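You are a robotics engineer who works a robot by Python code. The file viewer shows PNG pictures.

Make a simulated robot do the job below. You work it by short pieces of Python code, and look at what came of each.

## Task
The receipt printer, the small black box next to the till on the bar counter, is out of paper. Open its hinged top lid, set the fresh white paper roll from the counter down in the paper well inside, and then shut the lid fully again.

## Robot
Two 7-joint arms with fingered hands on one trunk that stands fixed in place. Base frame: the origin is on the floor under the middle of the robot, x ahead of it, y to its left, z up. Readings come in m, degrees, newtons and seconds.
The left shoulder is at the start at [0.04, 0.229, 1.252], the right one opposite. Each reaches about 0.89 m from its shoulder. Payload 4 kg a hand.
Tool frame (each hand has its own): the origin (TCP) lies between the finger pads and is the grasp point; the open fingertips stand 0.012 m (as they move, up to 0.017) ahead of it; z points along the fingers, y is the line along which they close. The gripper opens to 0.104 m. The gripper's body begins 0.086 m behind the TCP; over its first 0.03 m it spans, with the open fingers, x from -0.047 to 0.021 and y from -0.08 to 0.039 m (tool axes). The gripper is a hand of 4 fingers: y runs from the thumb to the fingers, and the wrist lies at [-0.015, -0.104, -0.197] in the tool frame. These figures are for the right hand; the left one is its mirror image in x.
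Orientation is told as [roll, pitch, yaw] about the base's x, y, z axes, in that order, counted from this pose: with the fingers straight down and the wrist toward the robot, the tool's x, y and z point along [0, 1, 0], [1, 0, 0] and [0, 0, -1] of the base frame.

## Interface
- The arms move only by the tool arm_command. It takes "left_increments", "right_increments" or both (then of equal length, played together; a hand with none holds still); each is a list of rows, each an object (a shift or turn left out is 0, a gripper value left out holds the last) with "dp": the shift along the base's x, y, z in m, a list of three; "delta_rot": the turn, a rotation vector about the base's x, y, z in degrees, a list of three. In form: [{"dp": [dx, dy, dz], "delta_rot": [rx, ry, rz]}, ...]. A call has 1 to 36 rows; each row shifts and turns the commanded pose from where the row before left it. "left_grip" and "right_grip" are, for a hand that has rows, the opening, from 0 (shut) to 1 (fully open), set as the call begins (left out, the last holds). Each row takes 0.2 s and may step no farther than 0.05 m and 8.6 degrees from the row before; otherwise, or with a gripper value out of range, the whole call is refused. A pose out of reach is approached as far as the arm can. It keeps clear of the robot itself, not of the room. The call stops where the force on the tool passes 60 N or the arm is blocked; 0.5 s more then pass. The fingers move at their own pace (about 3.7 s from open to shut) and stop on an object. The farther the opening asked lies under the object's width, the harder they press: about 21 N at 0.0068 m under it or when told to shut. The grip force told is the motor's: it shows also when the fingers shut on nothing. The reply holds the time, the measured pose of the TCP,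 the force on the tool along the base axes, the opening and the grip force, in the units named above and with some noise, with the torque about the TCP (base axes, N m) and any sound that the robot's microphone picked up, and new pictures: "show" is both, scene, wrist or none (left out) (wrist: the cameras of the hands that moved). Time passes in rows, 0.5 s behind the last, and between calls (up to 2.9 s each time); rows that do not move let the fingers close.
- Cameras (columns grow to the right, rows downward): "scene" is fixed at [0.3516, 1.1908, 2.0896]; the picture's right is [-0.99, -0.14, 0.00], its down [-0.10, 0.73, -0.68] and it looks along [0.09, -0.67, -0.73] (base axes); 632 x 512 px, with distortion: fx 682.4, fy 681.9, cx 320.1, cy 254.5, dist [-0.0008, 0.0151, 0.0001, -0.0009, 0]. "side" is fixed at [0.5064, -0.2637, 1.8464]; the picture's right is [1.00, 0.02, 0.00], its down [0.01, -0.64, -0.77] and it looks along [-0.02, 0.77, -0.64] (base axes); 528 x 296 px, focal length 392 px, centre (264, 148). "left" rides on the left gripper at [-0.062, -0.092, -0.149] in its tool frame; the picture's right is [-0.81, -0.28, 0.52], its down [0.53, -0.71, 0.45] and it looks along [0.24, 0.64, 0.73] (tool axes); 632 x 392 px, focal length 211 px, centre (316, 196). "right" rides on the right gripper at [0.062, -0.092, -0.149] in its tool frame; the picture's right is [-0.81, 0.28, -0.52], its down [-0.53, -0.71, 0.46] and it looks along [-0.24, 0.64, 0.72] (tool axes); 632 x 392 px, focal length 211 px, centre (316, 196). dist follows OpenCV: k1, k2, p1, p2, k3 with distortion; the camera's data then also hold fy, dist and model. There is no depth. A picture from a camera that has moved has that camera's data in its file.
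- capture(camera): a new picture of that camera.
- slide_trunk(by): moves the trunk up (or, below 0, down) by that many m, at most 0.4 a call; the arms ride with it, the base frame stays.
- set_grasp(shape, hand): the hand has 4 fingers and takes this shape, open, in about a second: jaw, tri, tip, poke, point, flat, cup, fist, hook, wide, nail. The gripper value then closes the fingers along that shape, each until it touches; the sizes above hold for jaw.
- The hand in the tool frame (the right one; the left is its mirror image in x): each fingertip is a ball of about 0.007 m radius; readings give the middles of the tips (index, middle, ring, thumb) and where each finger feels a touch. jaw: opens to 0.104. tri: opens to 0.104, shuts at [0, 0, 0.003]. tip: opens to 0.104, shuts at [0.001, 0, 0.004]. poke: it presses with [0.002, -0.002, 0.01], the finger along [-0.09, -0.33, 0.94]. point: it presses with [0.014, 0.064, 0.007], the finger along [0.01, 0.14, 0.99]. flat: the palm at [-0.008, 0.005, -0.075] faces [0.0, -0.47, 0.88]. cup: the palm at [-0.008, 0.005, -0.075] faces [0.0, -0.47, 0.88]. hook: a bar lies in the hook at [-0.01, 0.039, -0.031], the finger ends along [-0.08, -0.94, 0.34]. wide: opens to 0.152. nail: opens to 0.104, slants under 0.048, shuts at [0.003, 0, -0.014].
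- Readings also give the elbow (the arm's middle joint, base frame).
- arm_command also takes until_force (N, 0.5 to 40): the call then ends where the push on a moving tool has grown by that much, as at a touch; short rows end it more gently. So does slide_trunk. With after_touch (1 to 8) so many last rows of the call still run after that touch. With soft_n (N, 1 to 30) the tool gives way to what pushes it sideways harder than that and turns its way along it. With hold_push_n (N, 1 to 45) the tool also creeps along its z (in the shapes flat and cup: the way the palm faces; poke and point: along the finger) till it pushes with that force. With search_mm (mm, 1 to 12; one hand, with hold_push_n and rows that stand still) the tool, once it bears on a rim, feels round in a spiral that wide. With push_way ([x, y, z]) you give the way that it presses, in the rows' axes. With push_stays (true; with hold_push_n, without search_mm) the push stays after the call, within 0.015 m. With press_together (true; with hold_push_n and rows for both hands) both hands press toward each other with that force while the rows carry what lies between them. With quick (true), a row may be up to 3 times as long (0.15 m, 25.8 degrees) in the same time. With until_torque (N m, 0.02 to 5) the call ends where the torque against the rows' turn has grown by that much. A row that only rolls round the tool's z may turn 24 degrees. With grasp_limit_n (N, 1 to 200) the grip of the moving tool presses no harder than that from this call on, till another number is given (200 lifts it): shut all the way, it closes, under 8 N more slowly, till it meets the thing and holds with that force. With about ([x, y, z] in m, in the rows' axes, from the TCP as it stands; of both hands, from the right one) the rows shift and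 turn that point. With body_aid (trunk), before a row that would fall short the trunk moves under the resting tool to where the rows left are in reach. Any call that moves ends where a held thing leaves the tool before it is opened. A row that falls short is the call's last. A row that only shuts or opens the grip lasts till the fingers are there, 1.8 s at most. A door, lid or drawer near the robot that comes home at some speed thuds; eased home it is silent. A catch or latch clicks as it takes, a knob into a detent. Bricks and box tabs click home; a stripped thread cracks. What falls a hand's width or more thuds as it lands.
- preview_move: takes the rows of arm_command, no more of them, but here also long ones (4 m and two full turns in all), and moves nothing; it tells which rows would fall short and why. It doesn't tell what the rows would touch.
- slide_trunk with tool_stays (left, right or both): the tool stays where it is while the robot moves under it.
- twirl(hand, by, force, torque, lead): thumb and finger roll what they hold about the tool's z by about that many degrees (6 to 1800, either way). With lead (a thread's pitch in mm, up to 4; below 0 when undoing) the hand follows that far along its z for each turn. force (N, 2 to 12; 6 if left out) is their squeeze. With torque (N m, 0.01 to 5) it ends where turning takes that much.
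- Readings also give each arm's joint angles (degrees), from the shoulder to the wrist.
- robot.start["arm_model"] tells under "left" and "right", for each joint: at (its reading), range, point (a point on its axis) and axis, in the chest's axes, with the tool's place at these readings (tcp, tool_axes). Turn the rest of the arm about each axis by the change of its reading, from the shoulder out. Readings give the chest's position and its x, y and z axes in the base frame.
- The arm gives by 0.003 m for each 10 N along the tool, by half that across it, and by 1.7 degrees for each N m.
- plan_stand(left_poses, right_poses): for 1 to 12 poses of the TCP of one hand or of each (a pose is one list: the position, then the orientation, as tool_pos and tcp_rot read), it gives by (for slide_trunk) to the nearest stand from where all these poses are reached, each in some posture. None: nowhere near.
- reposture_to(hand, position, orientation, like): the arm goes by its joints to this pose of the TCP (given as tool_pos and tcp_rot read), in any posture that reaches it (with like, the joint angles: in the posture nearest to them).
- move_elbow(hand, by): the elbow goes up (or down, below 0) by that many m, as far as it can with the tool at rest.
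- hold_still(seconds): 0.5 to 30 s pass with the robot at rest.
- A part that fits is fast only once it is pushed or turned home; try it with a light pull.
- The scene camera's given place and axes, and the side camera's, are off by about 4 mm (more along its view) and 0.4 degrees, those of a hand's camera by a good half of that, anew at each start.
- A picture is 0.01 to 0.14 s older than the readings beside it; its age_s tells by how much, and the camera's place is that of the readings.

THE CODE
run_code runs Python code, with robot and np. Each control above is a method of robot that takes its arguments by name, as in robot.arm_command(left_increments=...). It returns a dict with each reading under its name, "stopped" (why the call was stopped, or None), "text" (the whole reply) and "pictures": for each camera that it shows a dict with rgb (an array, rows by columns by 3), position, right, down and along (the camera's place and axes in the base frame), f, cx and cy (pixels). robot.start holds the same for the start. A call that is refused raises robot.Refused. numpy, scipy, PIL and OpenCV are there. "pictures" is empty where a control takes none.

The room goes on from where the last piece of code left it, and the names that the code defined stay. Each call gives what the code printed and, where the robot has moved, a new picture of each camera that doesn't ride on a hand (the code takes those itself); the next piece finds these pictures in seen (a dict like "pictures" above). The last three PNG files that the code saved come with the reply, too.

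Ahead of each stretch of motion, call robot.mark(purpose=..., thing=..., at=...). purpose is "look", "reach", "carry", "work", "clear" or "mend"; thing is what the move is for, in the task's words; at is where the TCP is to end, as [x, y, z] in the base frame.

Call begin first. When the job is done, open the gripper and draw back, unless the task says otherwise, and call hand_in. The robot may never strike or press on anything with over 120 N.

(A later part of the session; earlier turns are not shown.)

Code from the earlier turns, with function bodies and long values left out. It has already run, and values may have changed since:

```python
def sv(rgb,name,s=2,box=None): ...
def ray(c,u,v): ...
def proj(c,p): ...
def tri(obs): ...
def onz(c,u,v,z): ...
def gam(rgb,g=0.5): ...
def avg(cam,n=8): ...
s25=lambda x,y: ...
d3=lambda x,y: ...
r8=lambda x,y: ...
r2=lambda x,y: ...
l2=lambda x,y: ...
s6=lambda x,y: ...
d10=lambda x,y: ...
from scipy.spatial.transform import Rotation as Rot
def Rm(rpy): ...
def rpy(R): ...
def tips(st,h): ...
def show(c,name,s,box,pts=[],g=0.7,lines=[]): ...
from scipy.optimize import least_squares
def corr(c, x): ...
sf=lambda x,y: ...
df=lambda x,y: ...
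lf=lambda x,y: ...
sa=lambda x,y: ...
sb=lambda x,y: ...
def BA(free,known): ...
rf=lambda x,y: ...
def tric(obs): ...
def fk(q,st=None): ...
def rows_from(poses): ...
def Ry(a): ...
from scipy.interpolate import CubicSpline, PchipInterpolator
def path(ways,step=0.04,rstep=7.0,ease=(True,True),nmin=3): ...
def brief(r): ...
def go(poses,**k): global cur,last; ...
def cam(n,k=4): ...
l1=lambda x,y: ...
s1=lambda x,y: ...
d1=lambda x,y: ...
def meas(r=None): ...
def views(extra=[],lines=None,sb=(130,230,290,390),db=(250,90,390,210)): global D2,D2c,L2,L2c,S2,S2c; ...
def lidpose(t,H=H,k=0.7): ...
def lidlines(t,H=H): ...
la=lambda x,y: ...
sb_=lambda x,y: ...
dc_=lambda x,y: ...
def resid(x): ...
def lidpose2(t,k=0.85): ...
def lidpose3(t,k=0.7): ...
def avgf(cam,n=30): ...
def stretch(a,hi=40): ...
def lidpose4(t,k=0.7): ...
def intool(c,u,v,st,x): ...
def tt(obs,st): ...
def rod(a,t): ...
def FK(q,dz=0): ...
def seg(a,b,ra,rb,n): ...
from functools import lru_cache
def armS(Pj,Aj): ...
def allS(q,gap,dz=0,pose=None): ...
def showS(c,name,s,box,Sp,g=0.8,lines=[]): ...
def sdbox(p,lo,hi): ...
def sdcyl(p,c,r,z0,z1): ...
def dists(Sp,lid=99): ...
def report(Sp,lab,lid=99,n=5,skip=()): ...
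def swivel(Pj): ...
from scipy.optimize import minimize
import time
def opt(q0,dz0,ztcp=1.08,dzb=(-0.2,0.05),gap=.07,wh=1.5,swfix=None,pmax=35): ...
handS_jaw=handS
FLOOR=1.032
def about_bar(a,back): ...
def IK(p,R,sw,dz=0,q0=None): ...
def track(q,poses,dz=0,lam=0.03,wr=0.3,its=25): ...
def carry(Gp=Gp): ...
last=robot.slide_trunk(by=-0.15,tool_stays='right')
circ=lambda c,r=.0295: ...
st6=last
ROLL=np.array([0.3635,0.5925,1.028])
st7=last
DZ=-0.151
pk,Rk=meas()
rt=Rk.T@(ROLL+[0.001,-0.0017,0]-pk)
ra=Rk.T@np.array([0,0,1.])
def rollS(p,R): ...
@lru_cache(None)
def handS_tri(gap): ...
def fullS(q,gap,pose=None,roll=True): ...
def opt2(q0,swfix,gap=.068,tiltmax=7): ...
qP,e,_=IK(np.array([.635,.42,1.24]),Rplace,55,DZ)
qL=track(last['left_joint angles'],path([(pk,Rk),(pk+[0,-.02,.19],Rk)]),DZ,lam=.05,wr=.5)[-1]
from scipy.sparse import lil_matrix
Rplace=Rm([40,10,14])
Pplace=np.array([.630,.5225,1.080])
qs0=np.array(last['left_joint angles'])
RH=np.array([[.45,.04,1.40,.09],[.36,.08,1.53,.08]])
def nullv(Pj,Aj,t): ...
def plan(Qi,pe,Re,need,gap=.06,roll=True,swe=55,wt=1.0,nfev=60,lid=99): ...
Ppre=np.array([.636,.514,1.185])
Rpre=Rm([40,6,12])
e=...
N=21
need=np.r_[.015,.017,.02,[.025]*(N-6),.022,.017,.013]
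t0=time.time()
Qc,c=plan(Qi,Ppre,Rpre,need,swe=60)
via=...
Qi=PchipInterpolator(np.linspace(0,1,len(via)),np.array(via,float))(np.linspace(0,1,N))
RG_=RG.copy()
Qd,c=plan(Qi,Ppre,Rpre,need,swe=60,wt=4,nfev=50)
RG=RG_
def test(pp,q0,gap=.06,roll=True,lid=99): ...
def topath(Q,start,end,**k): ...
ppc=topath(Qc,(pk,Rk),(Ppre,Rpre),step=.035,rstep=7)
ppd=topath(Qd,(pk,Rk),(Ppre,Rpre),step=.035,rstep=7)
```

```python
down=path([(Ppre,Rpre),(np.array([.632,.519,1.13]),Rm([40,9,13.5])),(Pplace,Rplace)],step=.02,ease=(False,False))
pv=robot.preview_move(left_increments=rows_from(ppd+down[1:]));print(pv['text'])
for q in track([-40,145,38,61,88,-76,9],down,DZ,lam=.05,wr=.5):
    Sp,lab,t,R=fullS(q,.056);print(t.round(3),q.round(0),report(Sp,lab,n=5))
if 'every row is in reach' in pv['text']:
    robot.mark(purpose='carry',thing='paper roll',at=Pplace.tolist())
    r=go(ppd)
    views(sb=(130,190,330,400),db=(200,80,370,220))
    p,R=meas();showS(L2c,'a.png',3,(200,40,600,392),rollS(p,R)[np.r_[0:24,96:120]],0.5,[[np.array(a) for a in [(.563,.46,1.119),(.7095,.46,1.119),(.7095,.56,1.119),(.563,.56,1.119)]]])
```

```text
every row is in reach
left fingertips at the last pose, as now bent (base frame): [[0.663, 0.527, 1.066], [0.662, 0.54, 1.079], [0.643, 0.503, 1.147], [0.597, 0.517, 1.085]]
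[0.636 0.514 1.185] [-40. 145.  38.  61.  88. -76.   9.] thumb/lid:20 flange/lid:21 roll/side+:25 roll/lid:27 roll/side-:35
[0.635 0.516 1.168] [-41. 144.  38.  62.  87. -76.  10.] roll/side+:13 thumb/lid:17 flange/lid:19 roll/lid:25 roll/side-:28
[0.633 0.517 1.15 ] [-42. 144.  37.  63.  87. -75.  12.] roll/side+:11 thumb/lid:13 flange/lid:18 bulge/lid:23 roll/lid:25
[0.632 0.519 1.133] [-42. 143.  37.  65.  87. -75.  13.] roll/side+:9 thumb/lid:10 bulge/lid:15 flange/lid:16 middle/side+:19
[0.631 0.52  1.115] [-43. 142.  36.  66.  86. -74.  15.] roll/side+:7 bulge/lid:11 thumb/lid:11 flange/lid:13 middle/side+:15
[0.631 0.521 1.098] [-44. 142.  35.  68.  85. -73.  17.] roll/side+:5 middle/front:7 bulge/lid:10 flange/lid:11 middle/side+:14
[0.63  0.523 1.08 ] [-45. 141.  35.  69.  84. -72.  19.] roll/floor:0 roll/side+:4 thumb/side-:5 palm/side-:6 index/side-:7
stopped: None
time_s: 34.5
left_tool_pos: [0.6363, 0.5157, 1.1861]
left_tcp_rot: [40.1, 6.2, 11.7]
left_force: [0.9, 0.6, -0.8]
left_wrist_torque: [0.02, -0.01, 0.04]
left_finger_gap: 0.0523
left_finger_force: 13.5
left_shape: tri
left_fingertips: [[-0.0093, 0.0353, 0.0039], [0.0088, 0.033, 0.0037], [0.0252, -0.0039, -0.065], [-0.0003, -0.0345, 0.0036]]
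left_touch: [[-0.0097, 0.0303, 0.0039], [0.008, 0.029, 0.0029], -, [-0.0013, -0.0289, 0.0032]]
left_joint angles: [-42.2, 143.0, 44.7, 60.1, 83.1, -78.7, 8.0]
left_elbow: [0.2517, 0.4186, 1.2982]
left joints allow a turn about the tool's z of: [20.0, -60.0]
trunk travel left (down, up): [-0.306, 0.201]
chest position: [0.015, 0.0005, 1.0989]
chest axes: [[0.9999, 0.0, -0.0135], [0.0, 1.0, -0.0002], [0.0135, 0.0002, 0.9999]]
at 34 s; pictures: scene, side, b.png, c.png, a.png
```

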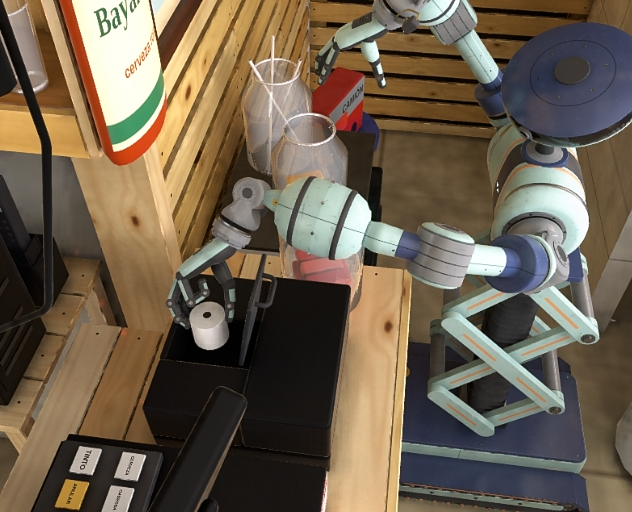

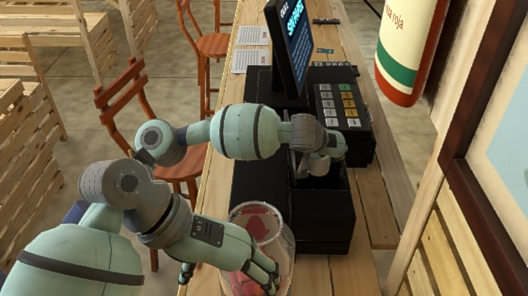

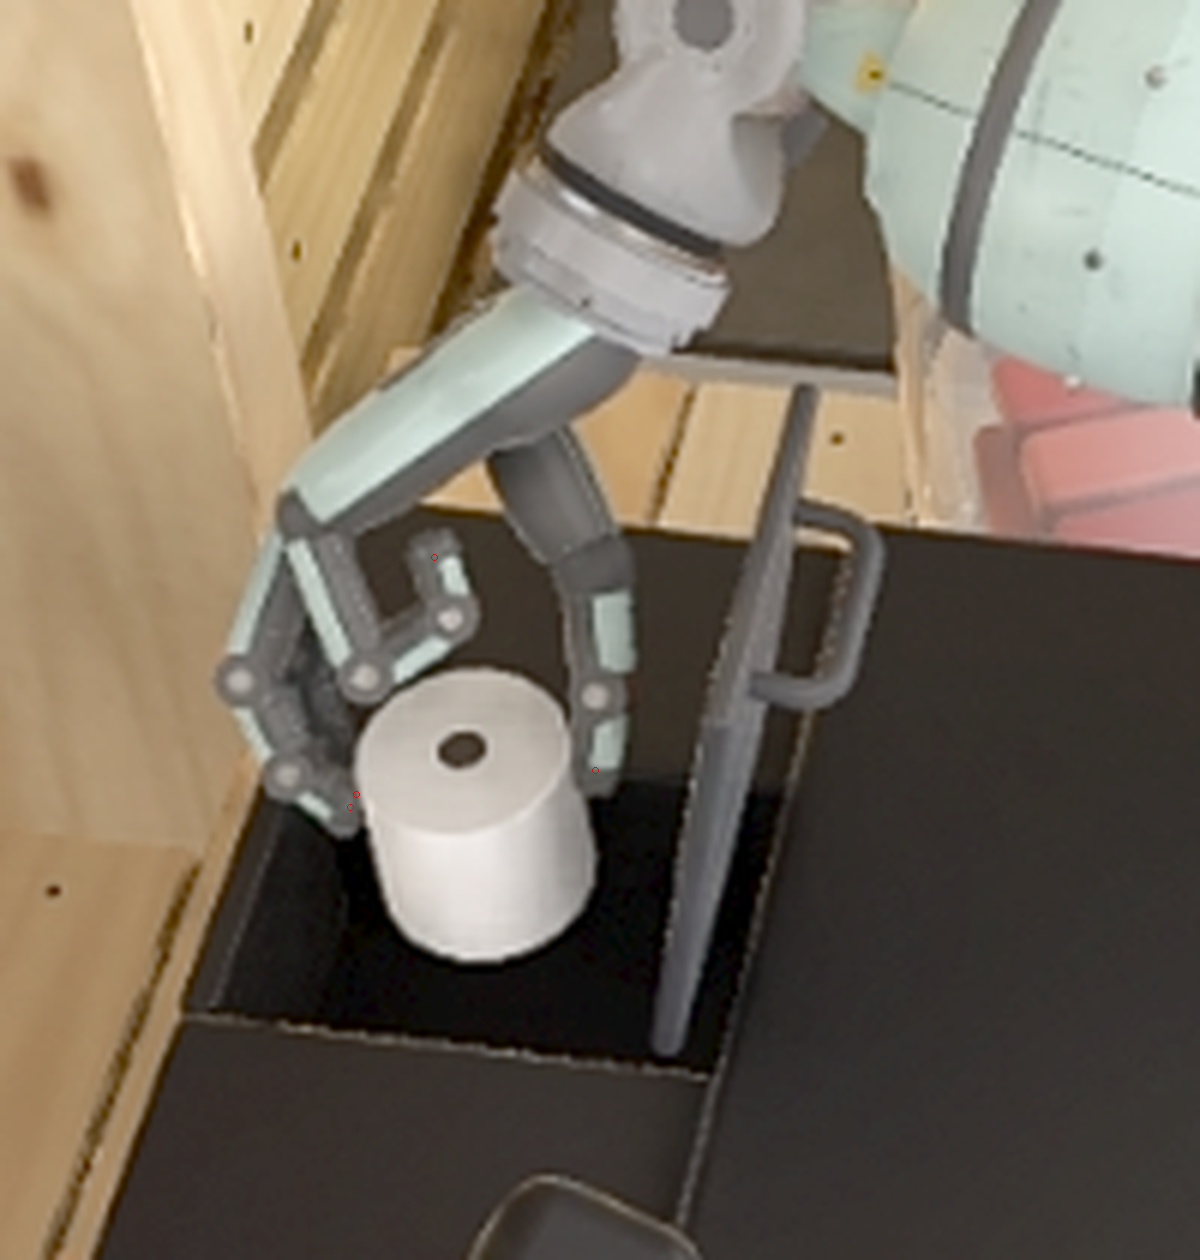

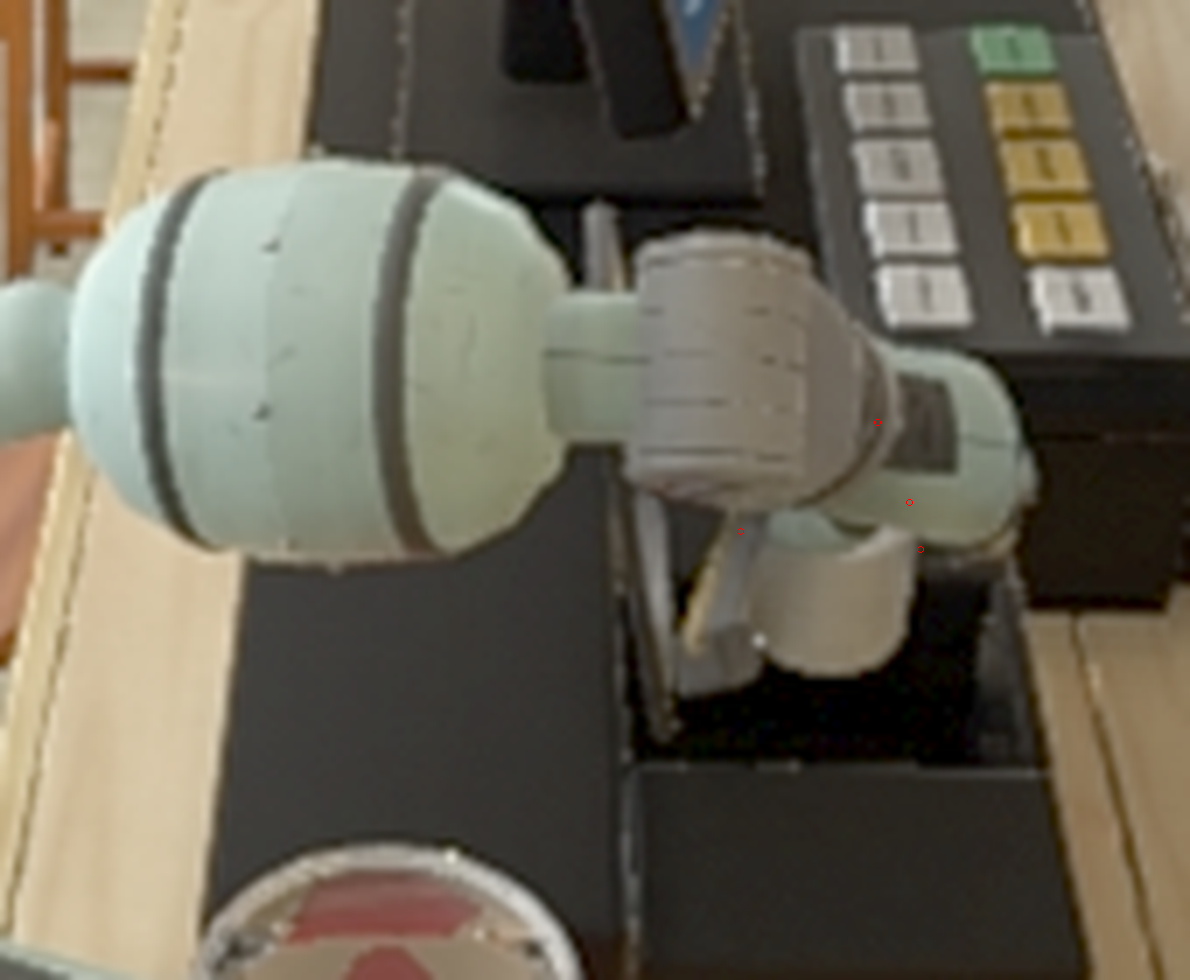

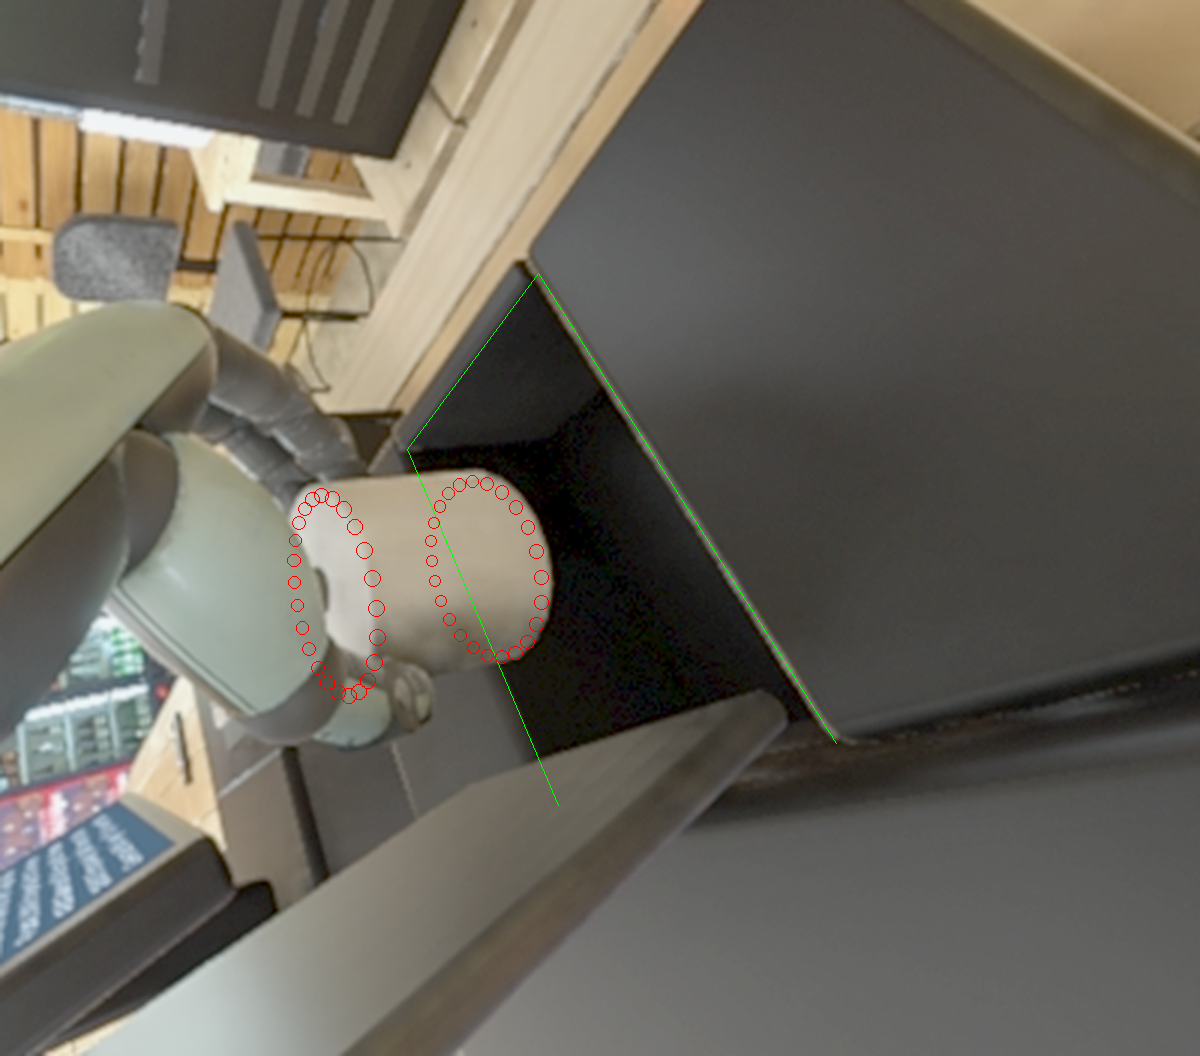

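```python
st8=last;S8,D8,L8=S2,D2,L2
s8=lambda x,y:(S8,130+x/6-.5,190+y/6-.5)
print('middle',[intool(*s8(*a),st8,.01) for a in [(240,681),(288,777),(343,815)]],'thumb',[intool(*s8(*a),st8,0.002) for a in [(595,570),(597,696),(597,775)]])
p,R=meas();q8=last['left_joint angles'];print(FK(q8,DZ)[2]-p,swivel(FK(q8,DZ)[0]))
rt=rt+np.array([0,.0015,0.0005])
Sp,lab,_,_=fullS(q8,.053,pose=(p,R))
showS(S2c,'a.png',5,(150,160,390,380),Sp,0.7)
showS(D2c,'b.png',7,(200,80,370,220),Sp,0.7)
down=path([(p,R),(np.array([.632,.519,1.13]),Rm([40,9,13.5])),(Pplace,Rplace)],step=.015,ease=(False,False))
qs=track(q8,down,DZ,lam=.05,wr=.5)
for q in qs:
    Sp,lab,t,_=fullS(q,.053);print(t.round(3),q.round(0),report(Sp,lab,n=6))
Sp,lab,t,_=fullS(qs[-1],.068);print(report(Sp,lab,n=10))
Lf=avgf('left',16);c=dict(L2c);c['rgb']=stretch(Lf,25)
show(c,'c.png',6,(320,110,500,310),[],1,[[np.array(a) for a in [(.7095,.46,FLOOR),(.7095,.56,FLOOR),(.563,.56,FLOOR)]]])
```

```text
middle [array([ 0.01 ,  0.058, -0.035]), array([ 0.01 ,  0.049, -0.007]), array([0.01 , 0.035, 0.005])] thumb [array([ 0.002, -0.043, -0.053]), array([ 0.002, -0.038, -0.018]), array([ 0.002, -0.035,  0.004])]
[-0.00046302 -0.00078283  0.00016098] 61.29935318635849
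[0.636 0.516 1.186] [-42. 143.  45.  60.  83. -79.   8.] flange/lid:21 thumb/lid:22 roll/side+:25 roll/lid:29 roll/side-:37 bulge/lid:37
[0.635 0.516 1.173] [-43. 143.  44.  61.  83. -79.   9.] roll/side+:14 thumb/lid:19 flange/lid:20 roll/lid:27 bulge/lid:30 roll/side-:31
[0.634 0.517 1.16 ] [-44. 142.  44.  62.  83. -79.  10.] roll/side+:10 thumb/lid:16 flange/lid:19 bulge/lid:23 roll/lid:27 roll/side-:30
[0.633 0.518 1.146] [-44. 142.  43.  63.  82. -78.  12.] roll/side+:9 thumb/lid:13 bulge/lid:17 flange/lid:17 roll/lid:26 middle/side+:29
[0.632 0.519 1.133] [-45. 141.  43.  65.  82. -78.  13.] roll/side+:8 thumb/lid:11 bulge/lid:12 flange/lid:16 middle/side+:20 bulge/handle:23
[0.632 0.52  1.12 ] [-45. 140.  43.  66.  82. -78.  14.] roll/side+:7 bulge/lid:9 thumb/lid:11 flange/lid:14 middle/side+:16 index/front:17
[0.631 0.521 1.107] [-46. 140.  42.  67.  81. -77.  15.] roll/side+:5 bulge/lid:8 middle/front:10 flange/lid:12 index/front:14 thumb/lid:14
[0.63  0.522 1.093] [-47. 139.  42.  68.  81. -76.  17.] roll/side+:4 middle/front:7 bulge/lid:8 flange/lid:10 bulge/handle:12 roll/floor:13
[0.63  0.523 1.08 ] [-47. 139.  41.  69.  80. -76.  18.] roll/floor:-0 roll/side+:3 thumb/side-:5 palm/side-:6 index/side-:7 middle/front:7
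roll/floor:-0 roll/side+:3 middle/front:5 thumb/side-:6 palm/side-:6 index/side-:7 bulge/lid:8 flange/lid:8 bulge/handle:11 middle/side+:11
at 34 s; pictures: a.png, b.png, c.png
```

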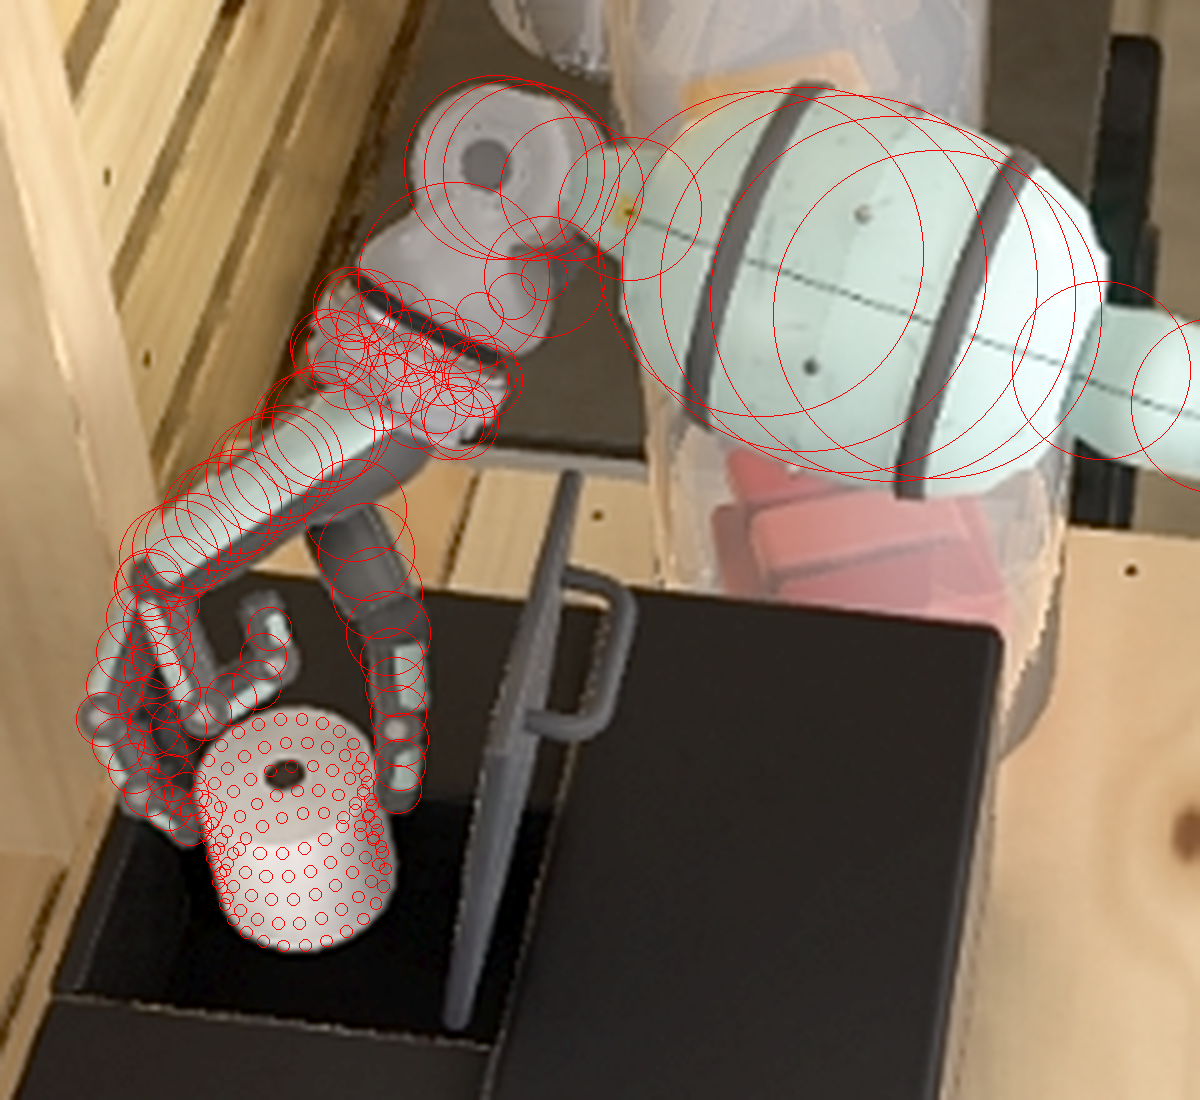

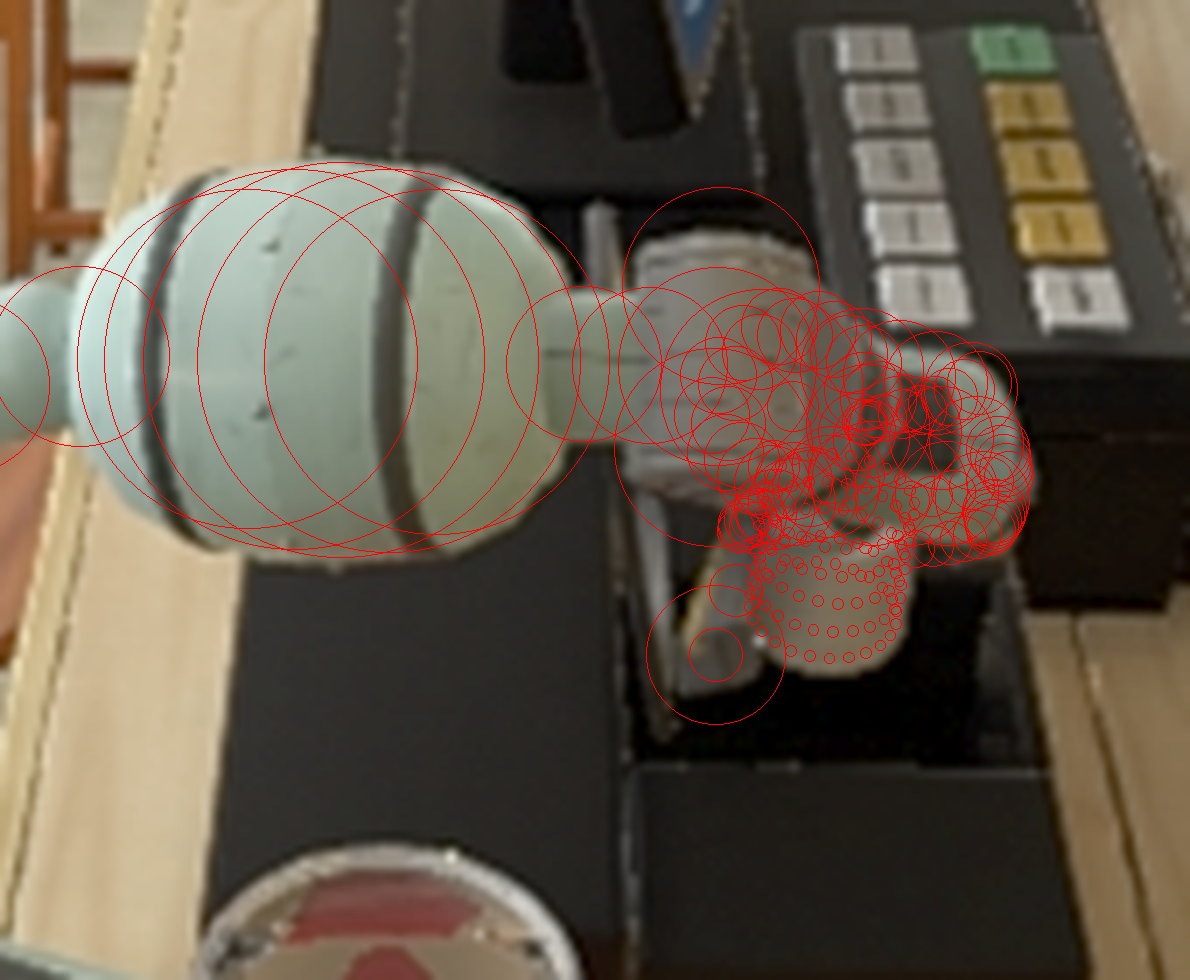

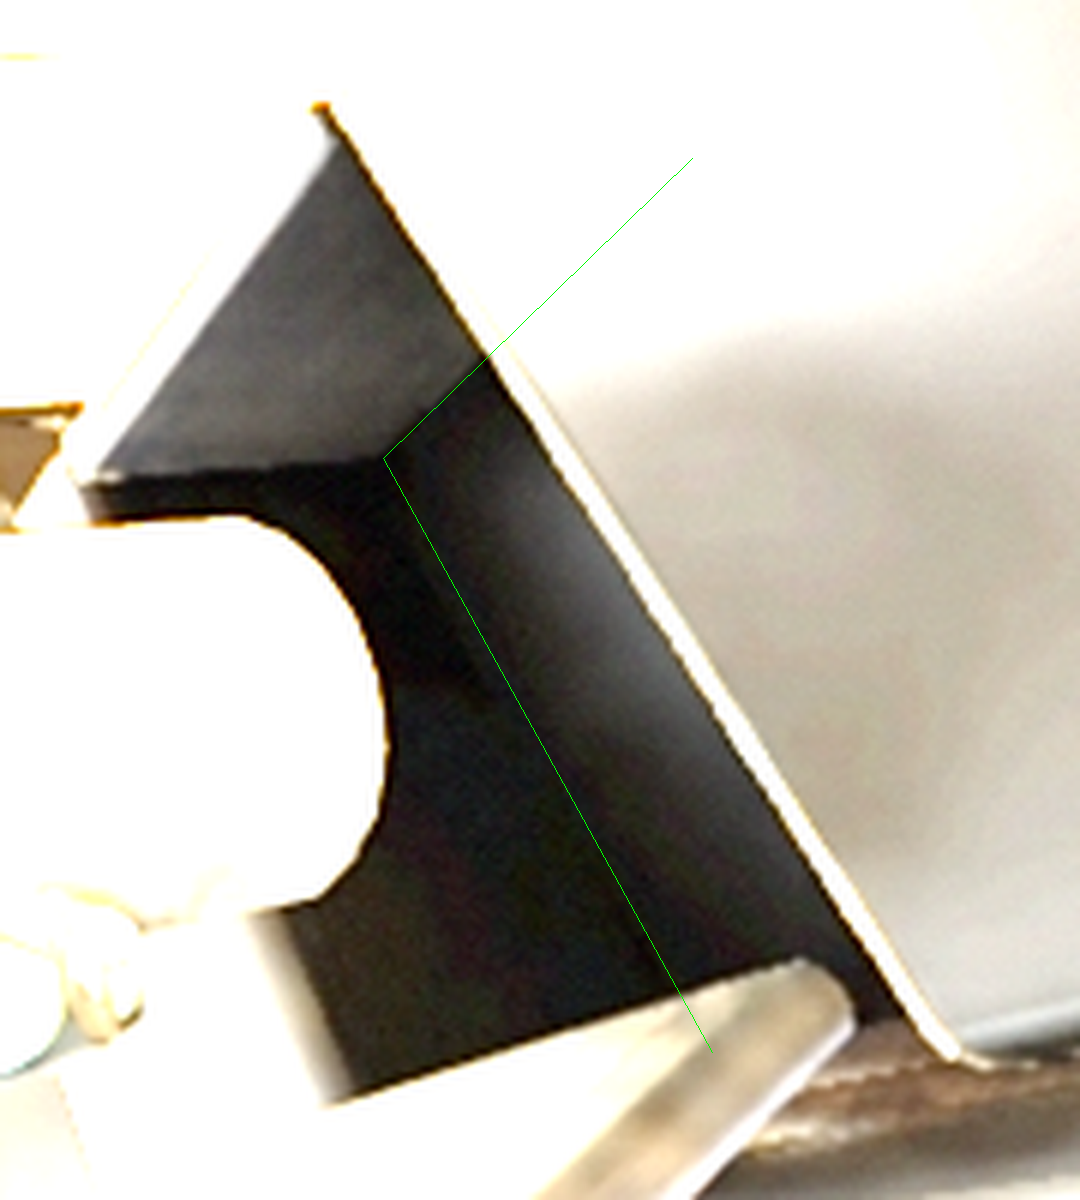

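```python
mid=(np.array([.6325,.518,1.125]),Rm([40.5,9,13.5]))
r=go(path([meas(),mid],step=.02))
if r['stopped'] is None and np.linalg.norm(meas()[0]-mid[0])<0.004:
    r=go(path([meas(),(Pplace+[0.0005,-0.0005,0.004],Rplace),(Pplace+[0.0005,0,-0.005],Rplace)],step=.004,ease=(False,False)),until_force=4)
views(sb=(130,190,330,400),db=(200,80,370,220))
p,R=meas();Sp,lab,_,_=fullS(last['left_joint angles'],.053,pose=(p,R));print(report(Sp,lab,n=8))
showS(L2c,'a.png',3,(200,40,600,392),rollS(p,R)[np.r_[0:24,96:120]],0.5,[[np.array(a) for a in [(.563,.46,1.119),(.7095,.46,1.119),(.7095,.56,1.119),(.563,.56,1.119)]]])
```

```text
stopped: None
time_s: 36.7
left_tool_pos: [0.6318, 0.5177, 1.1263]
left_tcp_rot: [40.3, 9.1, 13.5]
left_force: [0.0, -0.5, -0.7]
left_wrist_torque: [0.05, -0.01, 0.02]
left_finger_gap: 0.0526
left_finger_force: 13.8
left_shape: tri
left_fingertips: [[-0.0093, 0.0353, 0.0039], [0.0095, 0.034, 0.0044], [0.0252, -0.0039, -0.065], [-0.0003, -0.0345, 0.0036]]
left_touch: [[-0.0095, 0.031, 0.0049], [0.0072, 0.0289, 0.0032], -, [-0.001, -0.0285, 0.0028]]
left_joint angles: [-44.8, 140.7, 42.4, 65.9, 81.7, -77.8, 13.9]
left_elbow: [0.2516, 0.4312, 1.2831]
left joints allow a turn about the tool's z of: [40.0, -60.0]
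trunk travel left (down, up): [-0.306, 0.201]
chest position: [0.0152, 0.0004, 1.0989]
chest axes: [[0.9999, 0.0, -0.0137], [0.0, 1.0, -0.0001], [0.0137, 0.0001, 0.9999]]
stopped: stopped in row 13 (left hand): the force on the tool changed by as much as was asked; the commanded pose now lies on the row's line, as far along as the tool got
time_s: 40.0
left_tool_pos: [0.6309, 0.5207, 1.081]
left_tcp_rot: [40.4, 10.1, 14.0]
left_force: [0.8, 0.8, 1.1]
left_wrist_torque: [0.03, -0.06, 0.02]
left_finger_gap: 0.0526
left_finger_force: 14.3
left_shape: tri
left_fingertips: [[-0.0093, 0.0353, 0.0039], [0.0095, 0.034, 0.0044], [0.0252, -0.0039, -0.065], [-0.0003, -0.0345, 0.0036]]
left_touch: [[-0.0093, 0.0309, 0.0049], [0.0072, 0.0293, 0.0033], -, [-0.0011, -0.0295, 0.0033]]
left_joint angles: [-47.4, 139.2, 40.7, 69.3, 80.2, -75.5, 18.2]
left_elbow: [0.2558, 0.4362, 1.2674]
left joints allow a turn about the tool's z of: [40.0, -60.0]
trunk travel left (down, up): [-0.305, 0.202]
chest position: [0.0149, 0.0002, 1.0988]
chest axes: [[0.9999, 0.0, -0.0135], [0.0, 1.0, 0.0001], [0.0135, -0.0001, 0.9999]]
stopped in row 13 (left hand): the force on the tool changed by as much as was asked; the commanded pose now lies on the row's line, as far along as the tool got
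roll/floor:1 thumb/side-:5 index/side-:5 palm/side-:5 roll/side+:5 middle/front:6 bulge/lid:8 flange/lid:10
at 40 s; pictures: scene, side, b.png, c.png, a.png
```

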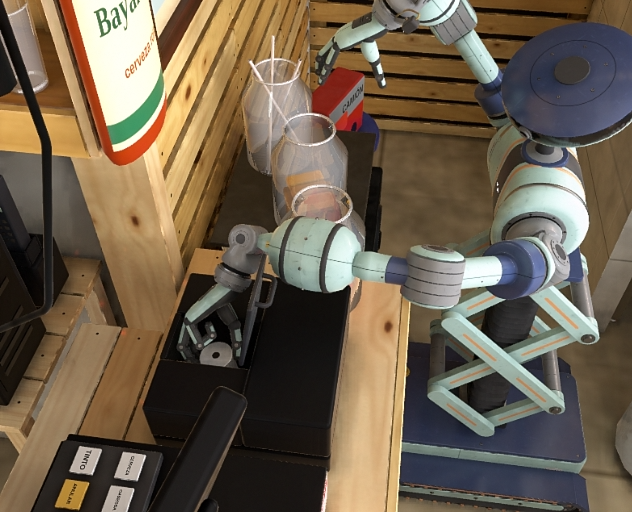

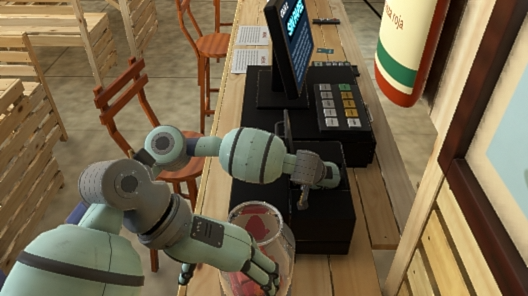

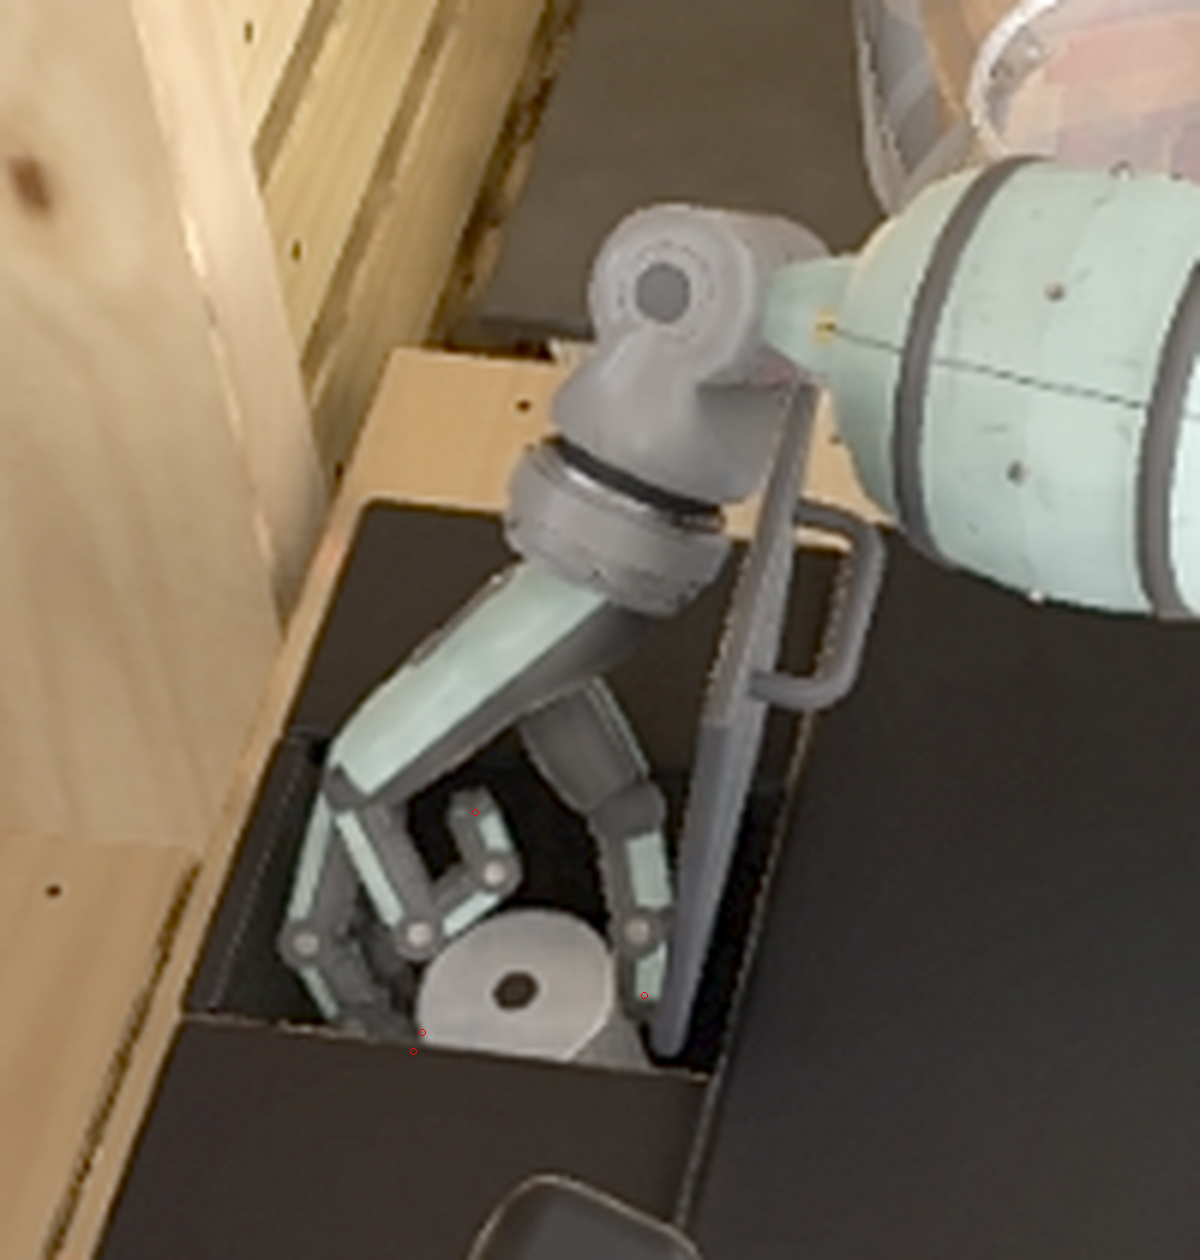

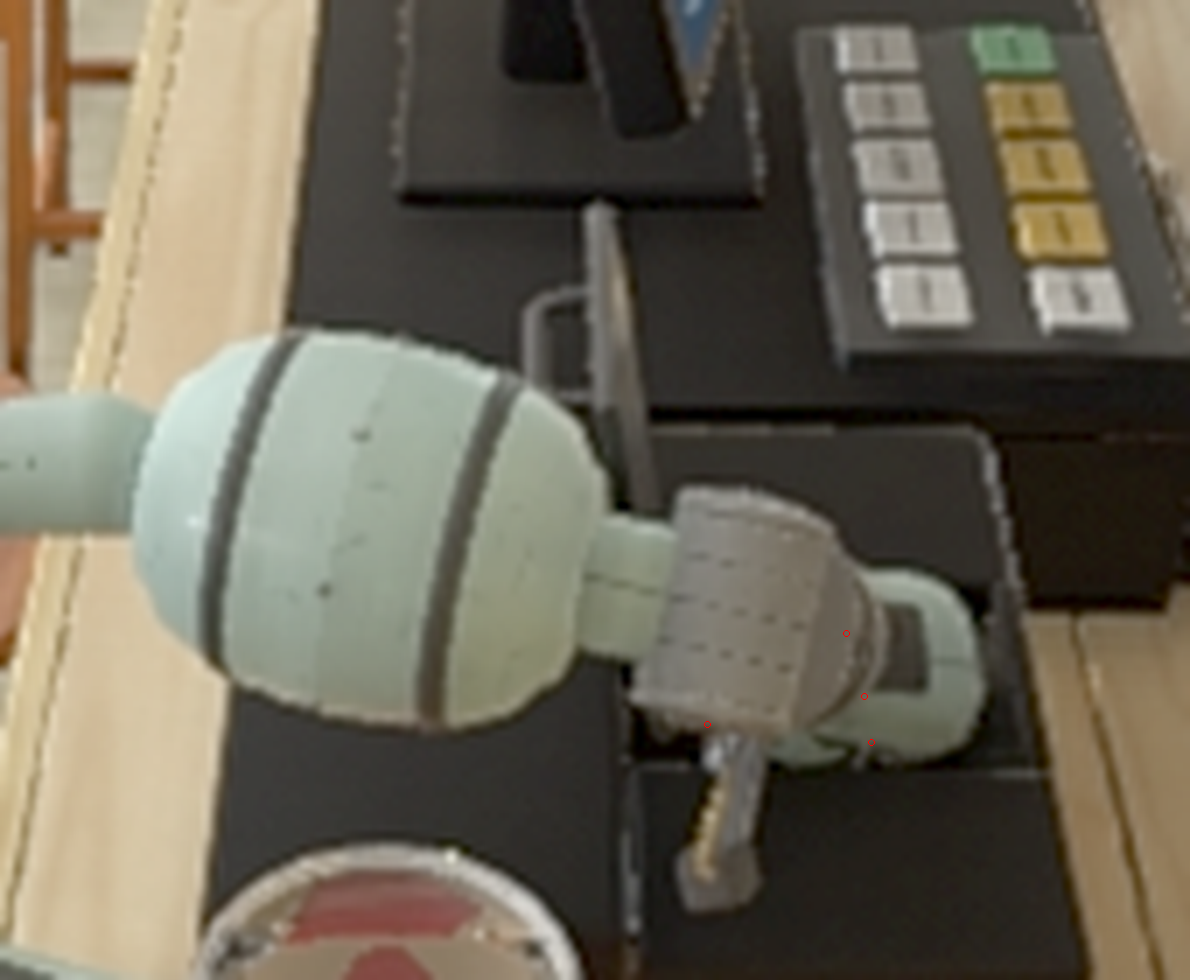

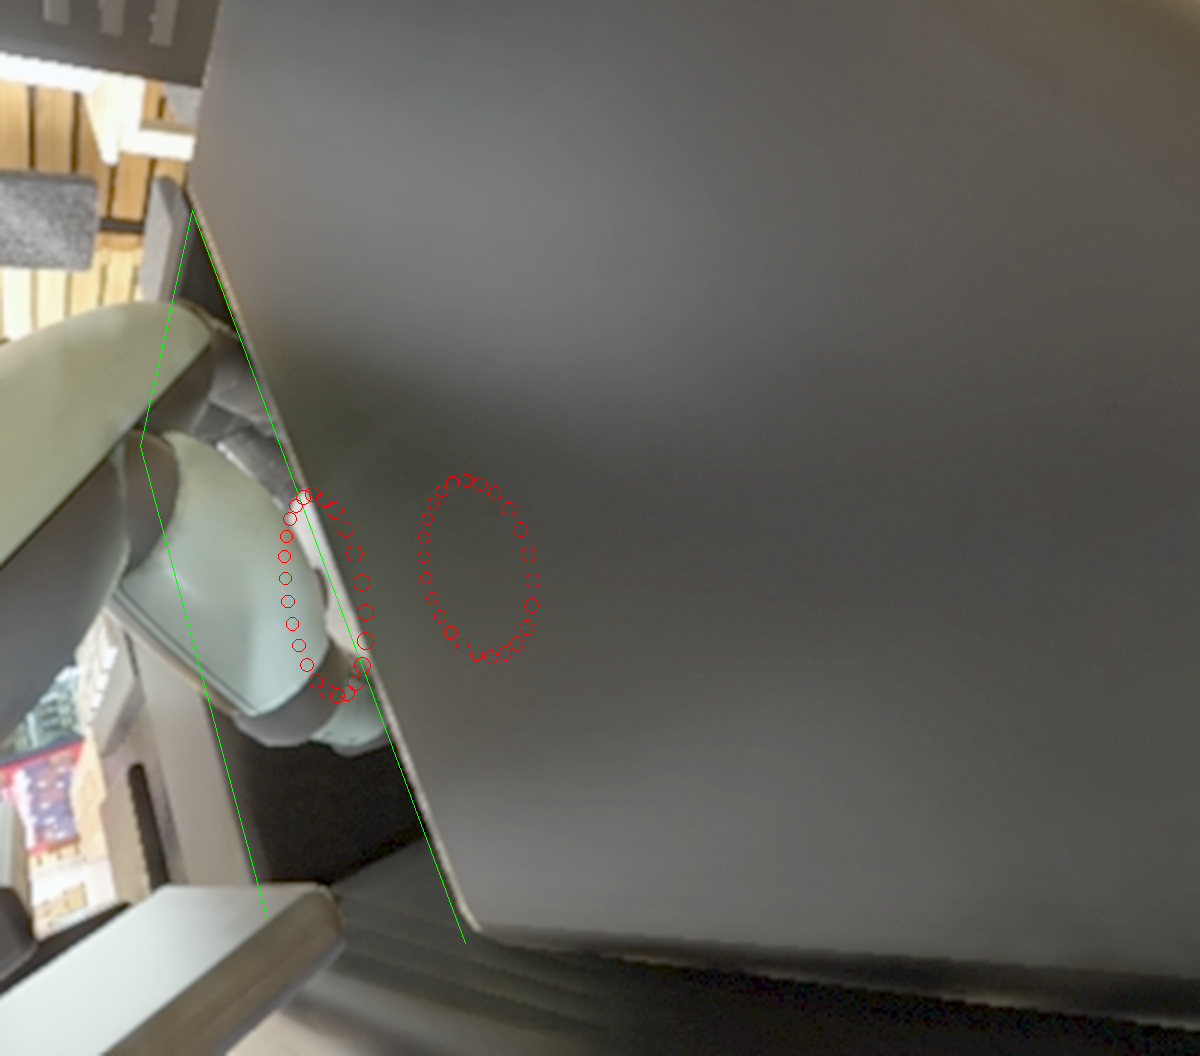

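```python
st9=last
p,R=meas()
top=(np.array([.638,.512,1.175]),Rm([39,6,12]))
up=path([(p,R),(p+[0.0005,0,.02],R),(np.array([.635,.518,1.128]),Rm([40.3,9,13.5])),top],step=.018)
for q in track(last['left_joint angles'],up,DZ,lam=.05,wr=.5):
    Sp,lab,t,_=fullS(q,.069,roll=False);print(t.round(3),report(Sp,lab,n=4))
robot.mark(purpose='clear',thing='paper roll',at=top[0].tolist())
r=go([(p,R)]*3,left_grip=0.67)
if r['left_finger_gap']>0.065 and 'left_touch' not in r['text']:
    r=go(up)
views(sb=(130,190,330,400),db=(200,80,370,220))
show(L2c,'a.png',3,(200,40,600,392),[],0.5)
```

```text
[0.631 0.521 1.081] middle/front:4 thumb/side-:5 index/side-:5 palm/side-:5
[0.631 0.521 1.086] middle/front:4 bulge/lid:8 index/side-:9 thumb/side-:9
[0.631 0.521 1.097] middle/front:4 bulge/lid:8 flange/lid:12 middle/side+:13
[0.633 0.52  1.112] bulge/lid:8 thumb/lid:10 middle/front:11 index/front:13
[0.635 0.518 1.128] thumb/lid:8 bulge/lid:11 middle/side+:16 index/front:18
[0.636 0.516 1.144] thumb/lid:9 bulge/lid:16 flange/lid:20 index/front:24
[0.637 0.514 1.159] thumb/lid:12 flange/lid:21 bulge/lid:24 index/front:35
[0.638 0.513 1.17 ] thumb/lid:14 flange/lid:21 bulge/lid:30 flange/handle:41
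[0.638 0.512 1.175] thumb/lid:15 flange/lid:21 bulge/lid:33 flange/handle:41
stopped: None
time_s: 41.6
left_tool_pos: [0.632, 0.5215, 1.0781]
left_tcp_rot: [40.3, 10.3, 13.9]
left_force: [1.0, 0.0, -0.1]
left_mean force: [-0.1, -0.06, 0.19]
left_wrist_torque: [-0.02, 0.01, 0.03]
left_finger_gap: 0.0719
left_finger_force: 0.0
left_shape: tri
left_fingertips: [[-0.0087, 0.0424, 0.004], [0.0094, 0.0414, 0.0037], [0.0252, -0.0069, -0.0562], [0.0001, -0.0426, 0.0026]]
left_joint angles: [-47.5, 139.2, 40.7, 69.1, 80.2, -75.4, 18.1]
left_elbow: [0.2558, 0.4362, 1.2674]
left joints allow a turn about the tool's z of: [40.0, -60.0]
trunk travel left (down, up): [-0.305, 0.202]
chest position: [0.0151, 0.0003, 1.0989]
chest axes: [[0.9999, 0.0, -0.0136], [0.0, 1.0, 0.0], [0.0136, 0.0, 0.9999]]
stopped: None
time_s: 44.2
left_tool_pos: [0.6383, 0.5113, 1.1722]
left_tcp_rot: [38.8, 5.8, 12.2]
left_force: [0.4, 0.1, 0.6]
left_wrist_torque: [0.04, -0.02, 0.02]
left_finger_gap: 0.0719
left_finger_force: 0.2
left_shape: tri
left_fingertips: [[-0.0087, 0.0424, 0.004], [0.0094, 0.0414, 0.0037], [0.0252, -0.0069, -0.0562], [0.0001, -0.0426, 0.0026]]
left_joint angles: [-42.3, 142.4, 43.7, 62.1, 83.4, -77.7, 11.1]
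left_elbow: [0.2465, 0.4238, 1.2988]
left joints allow a turn about the tool's z of: [30.0, -60.0]
trunk travel left (down, up): [-0.305, 0.202]
chest position: [0.015, 0.0003, 1.0989]
chest axes: [[0.9999, 0.0, -0.0136], [0.0, 1.0, 0.0], [0.0136, 0.0, 0.9999]]
at 44 s; pictures: scene, side, b.png, c.png, a.png
```

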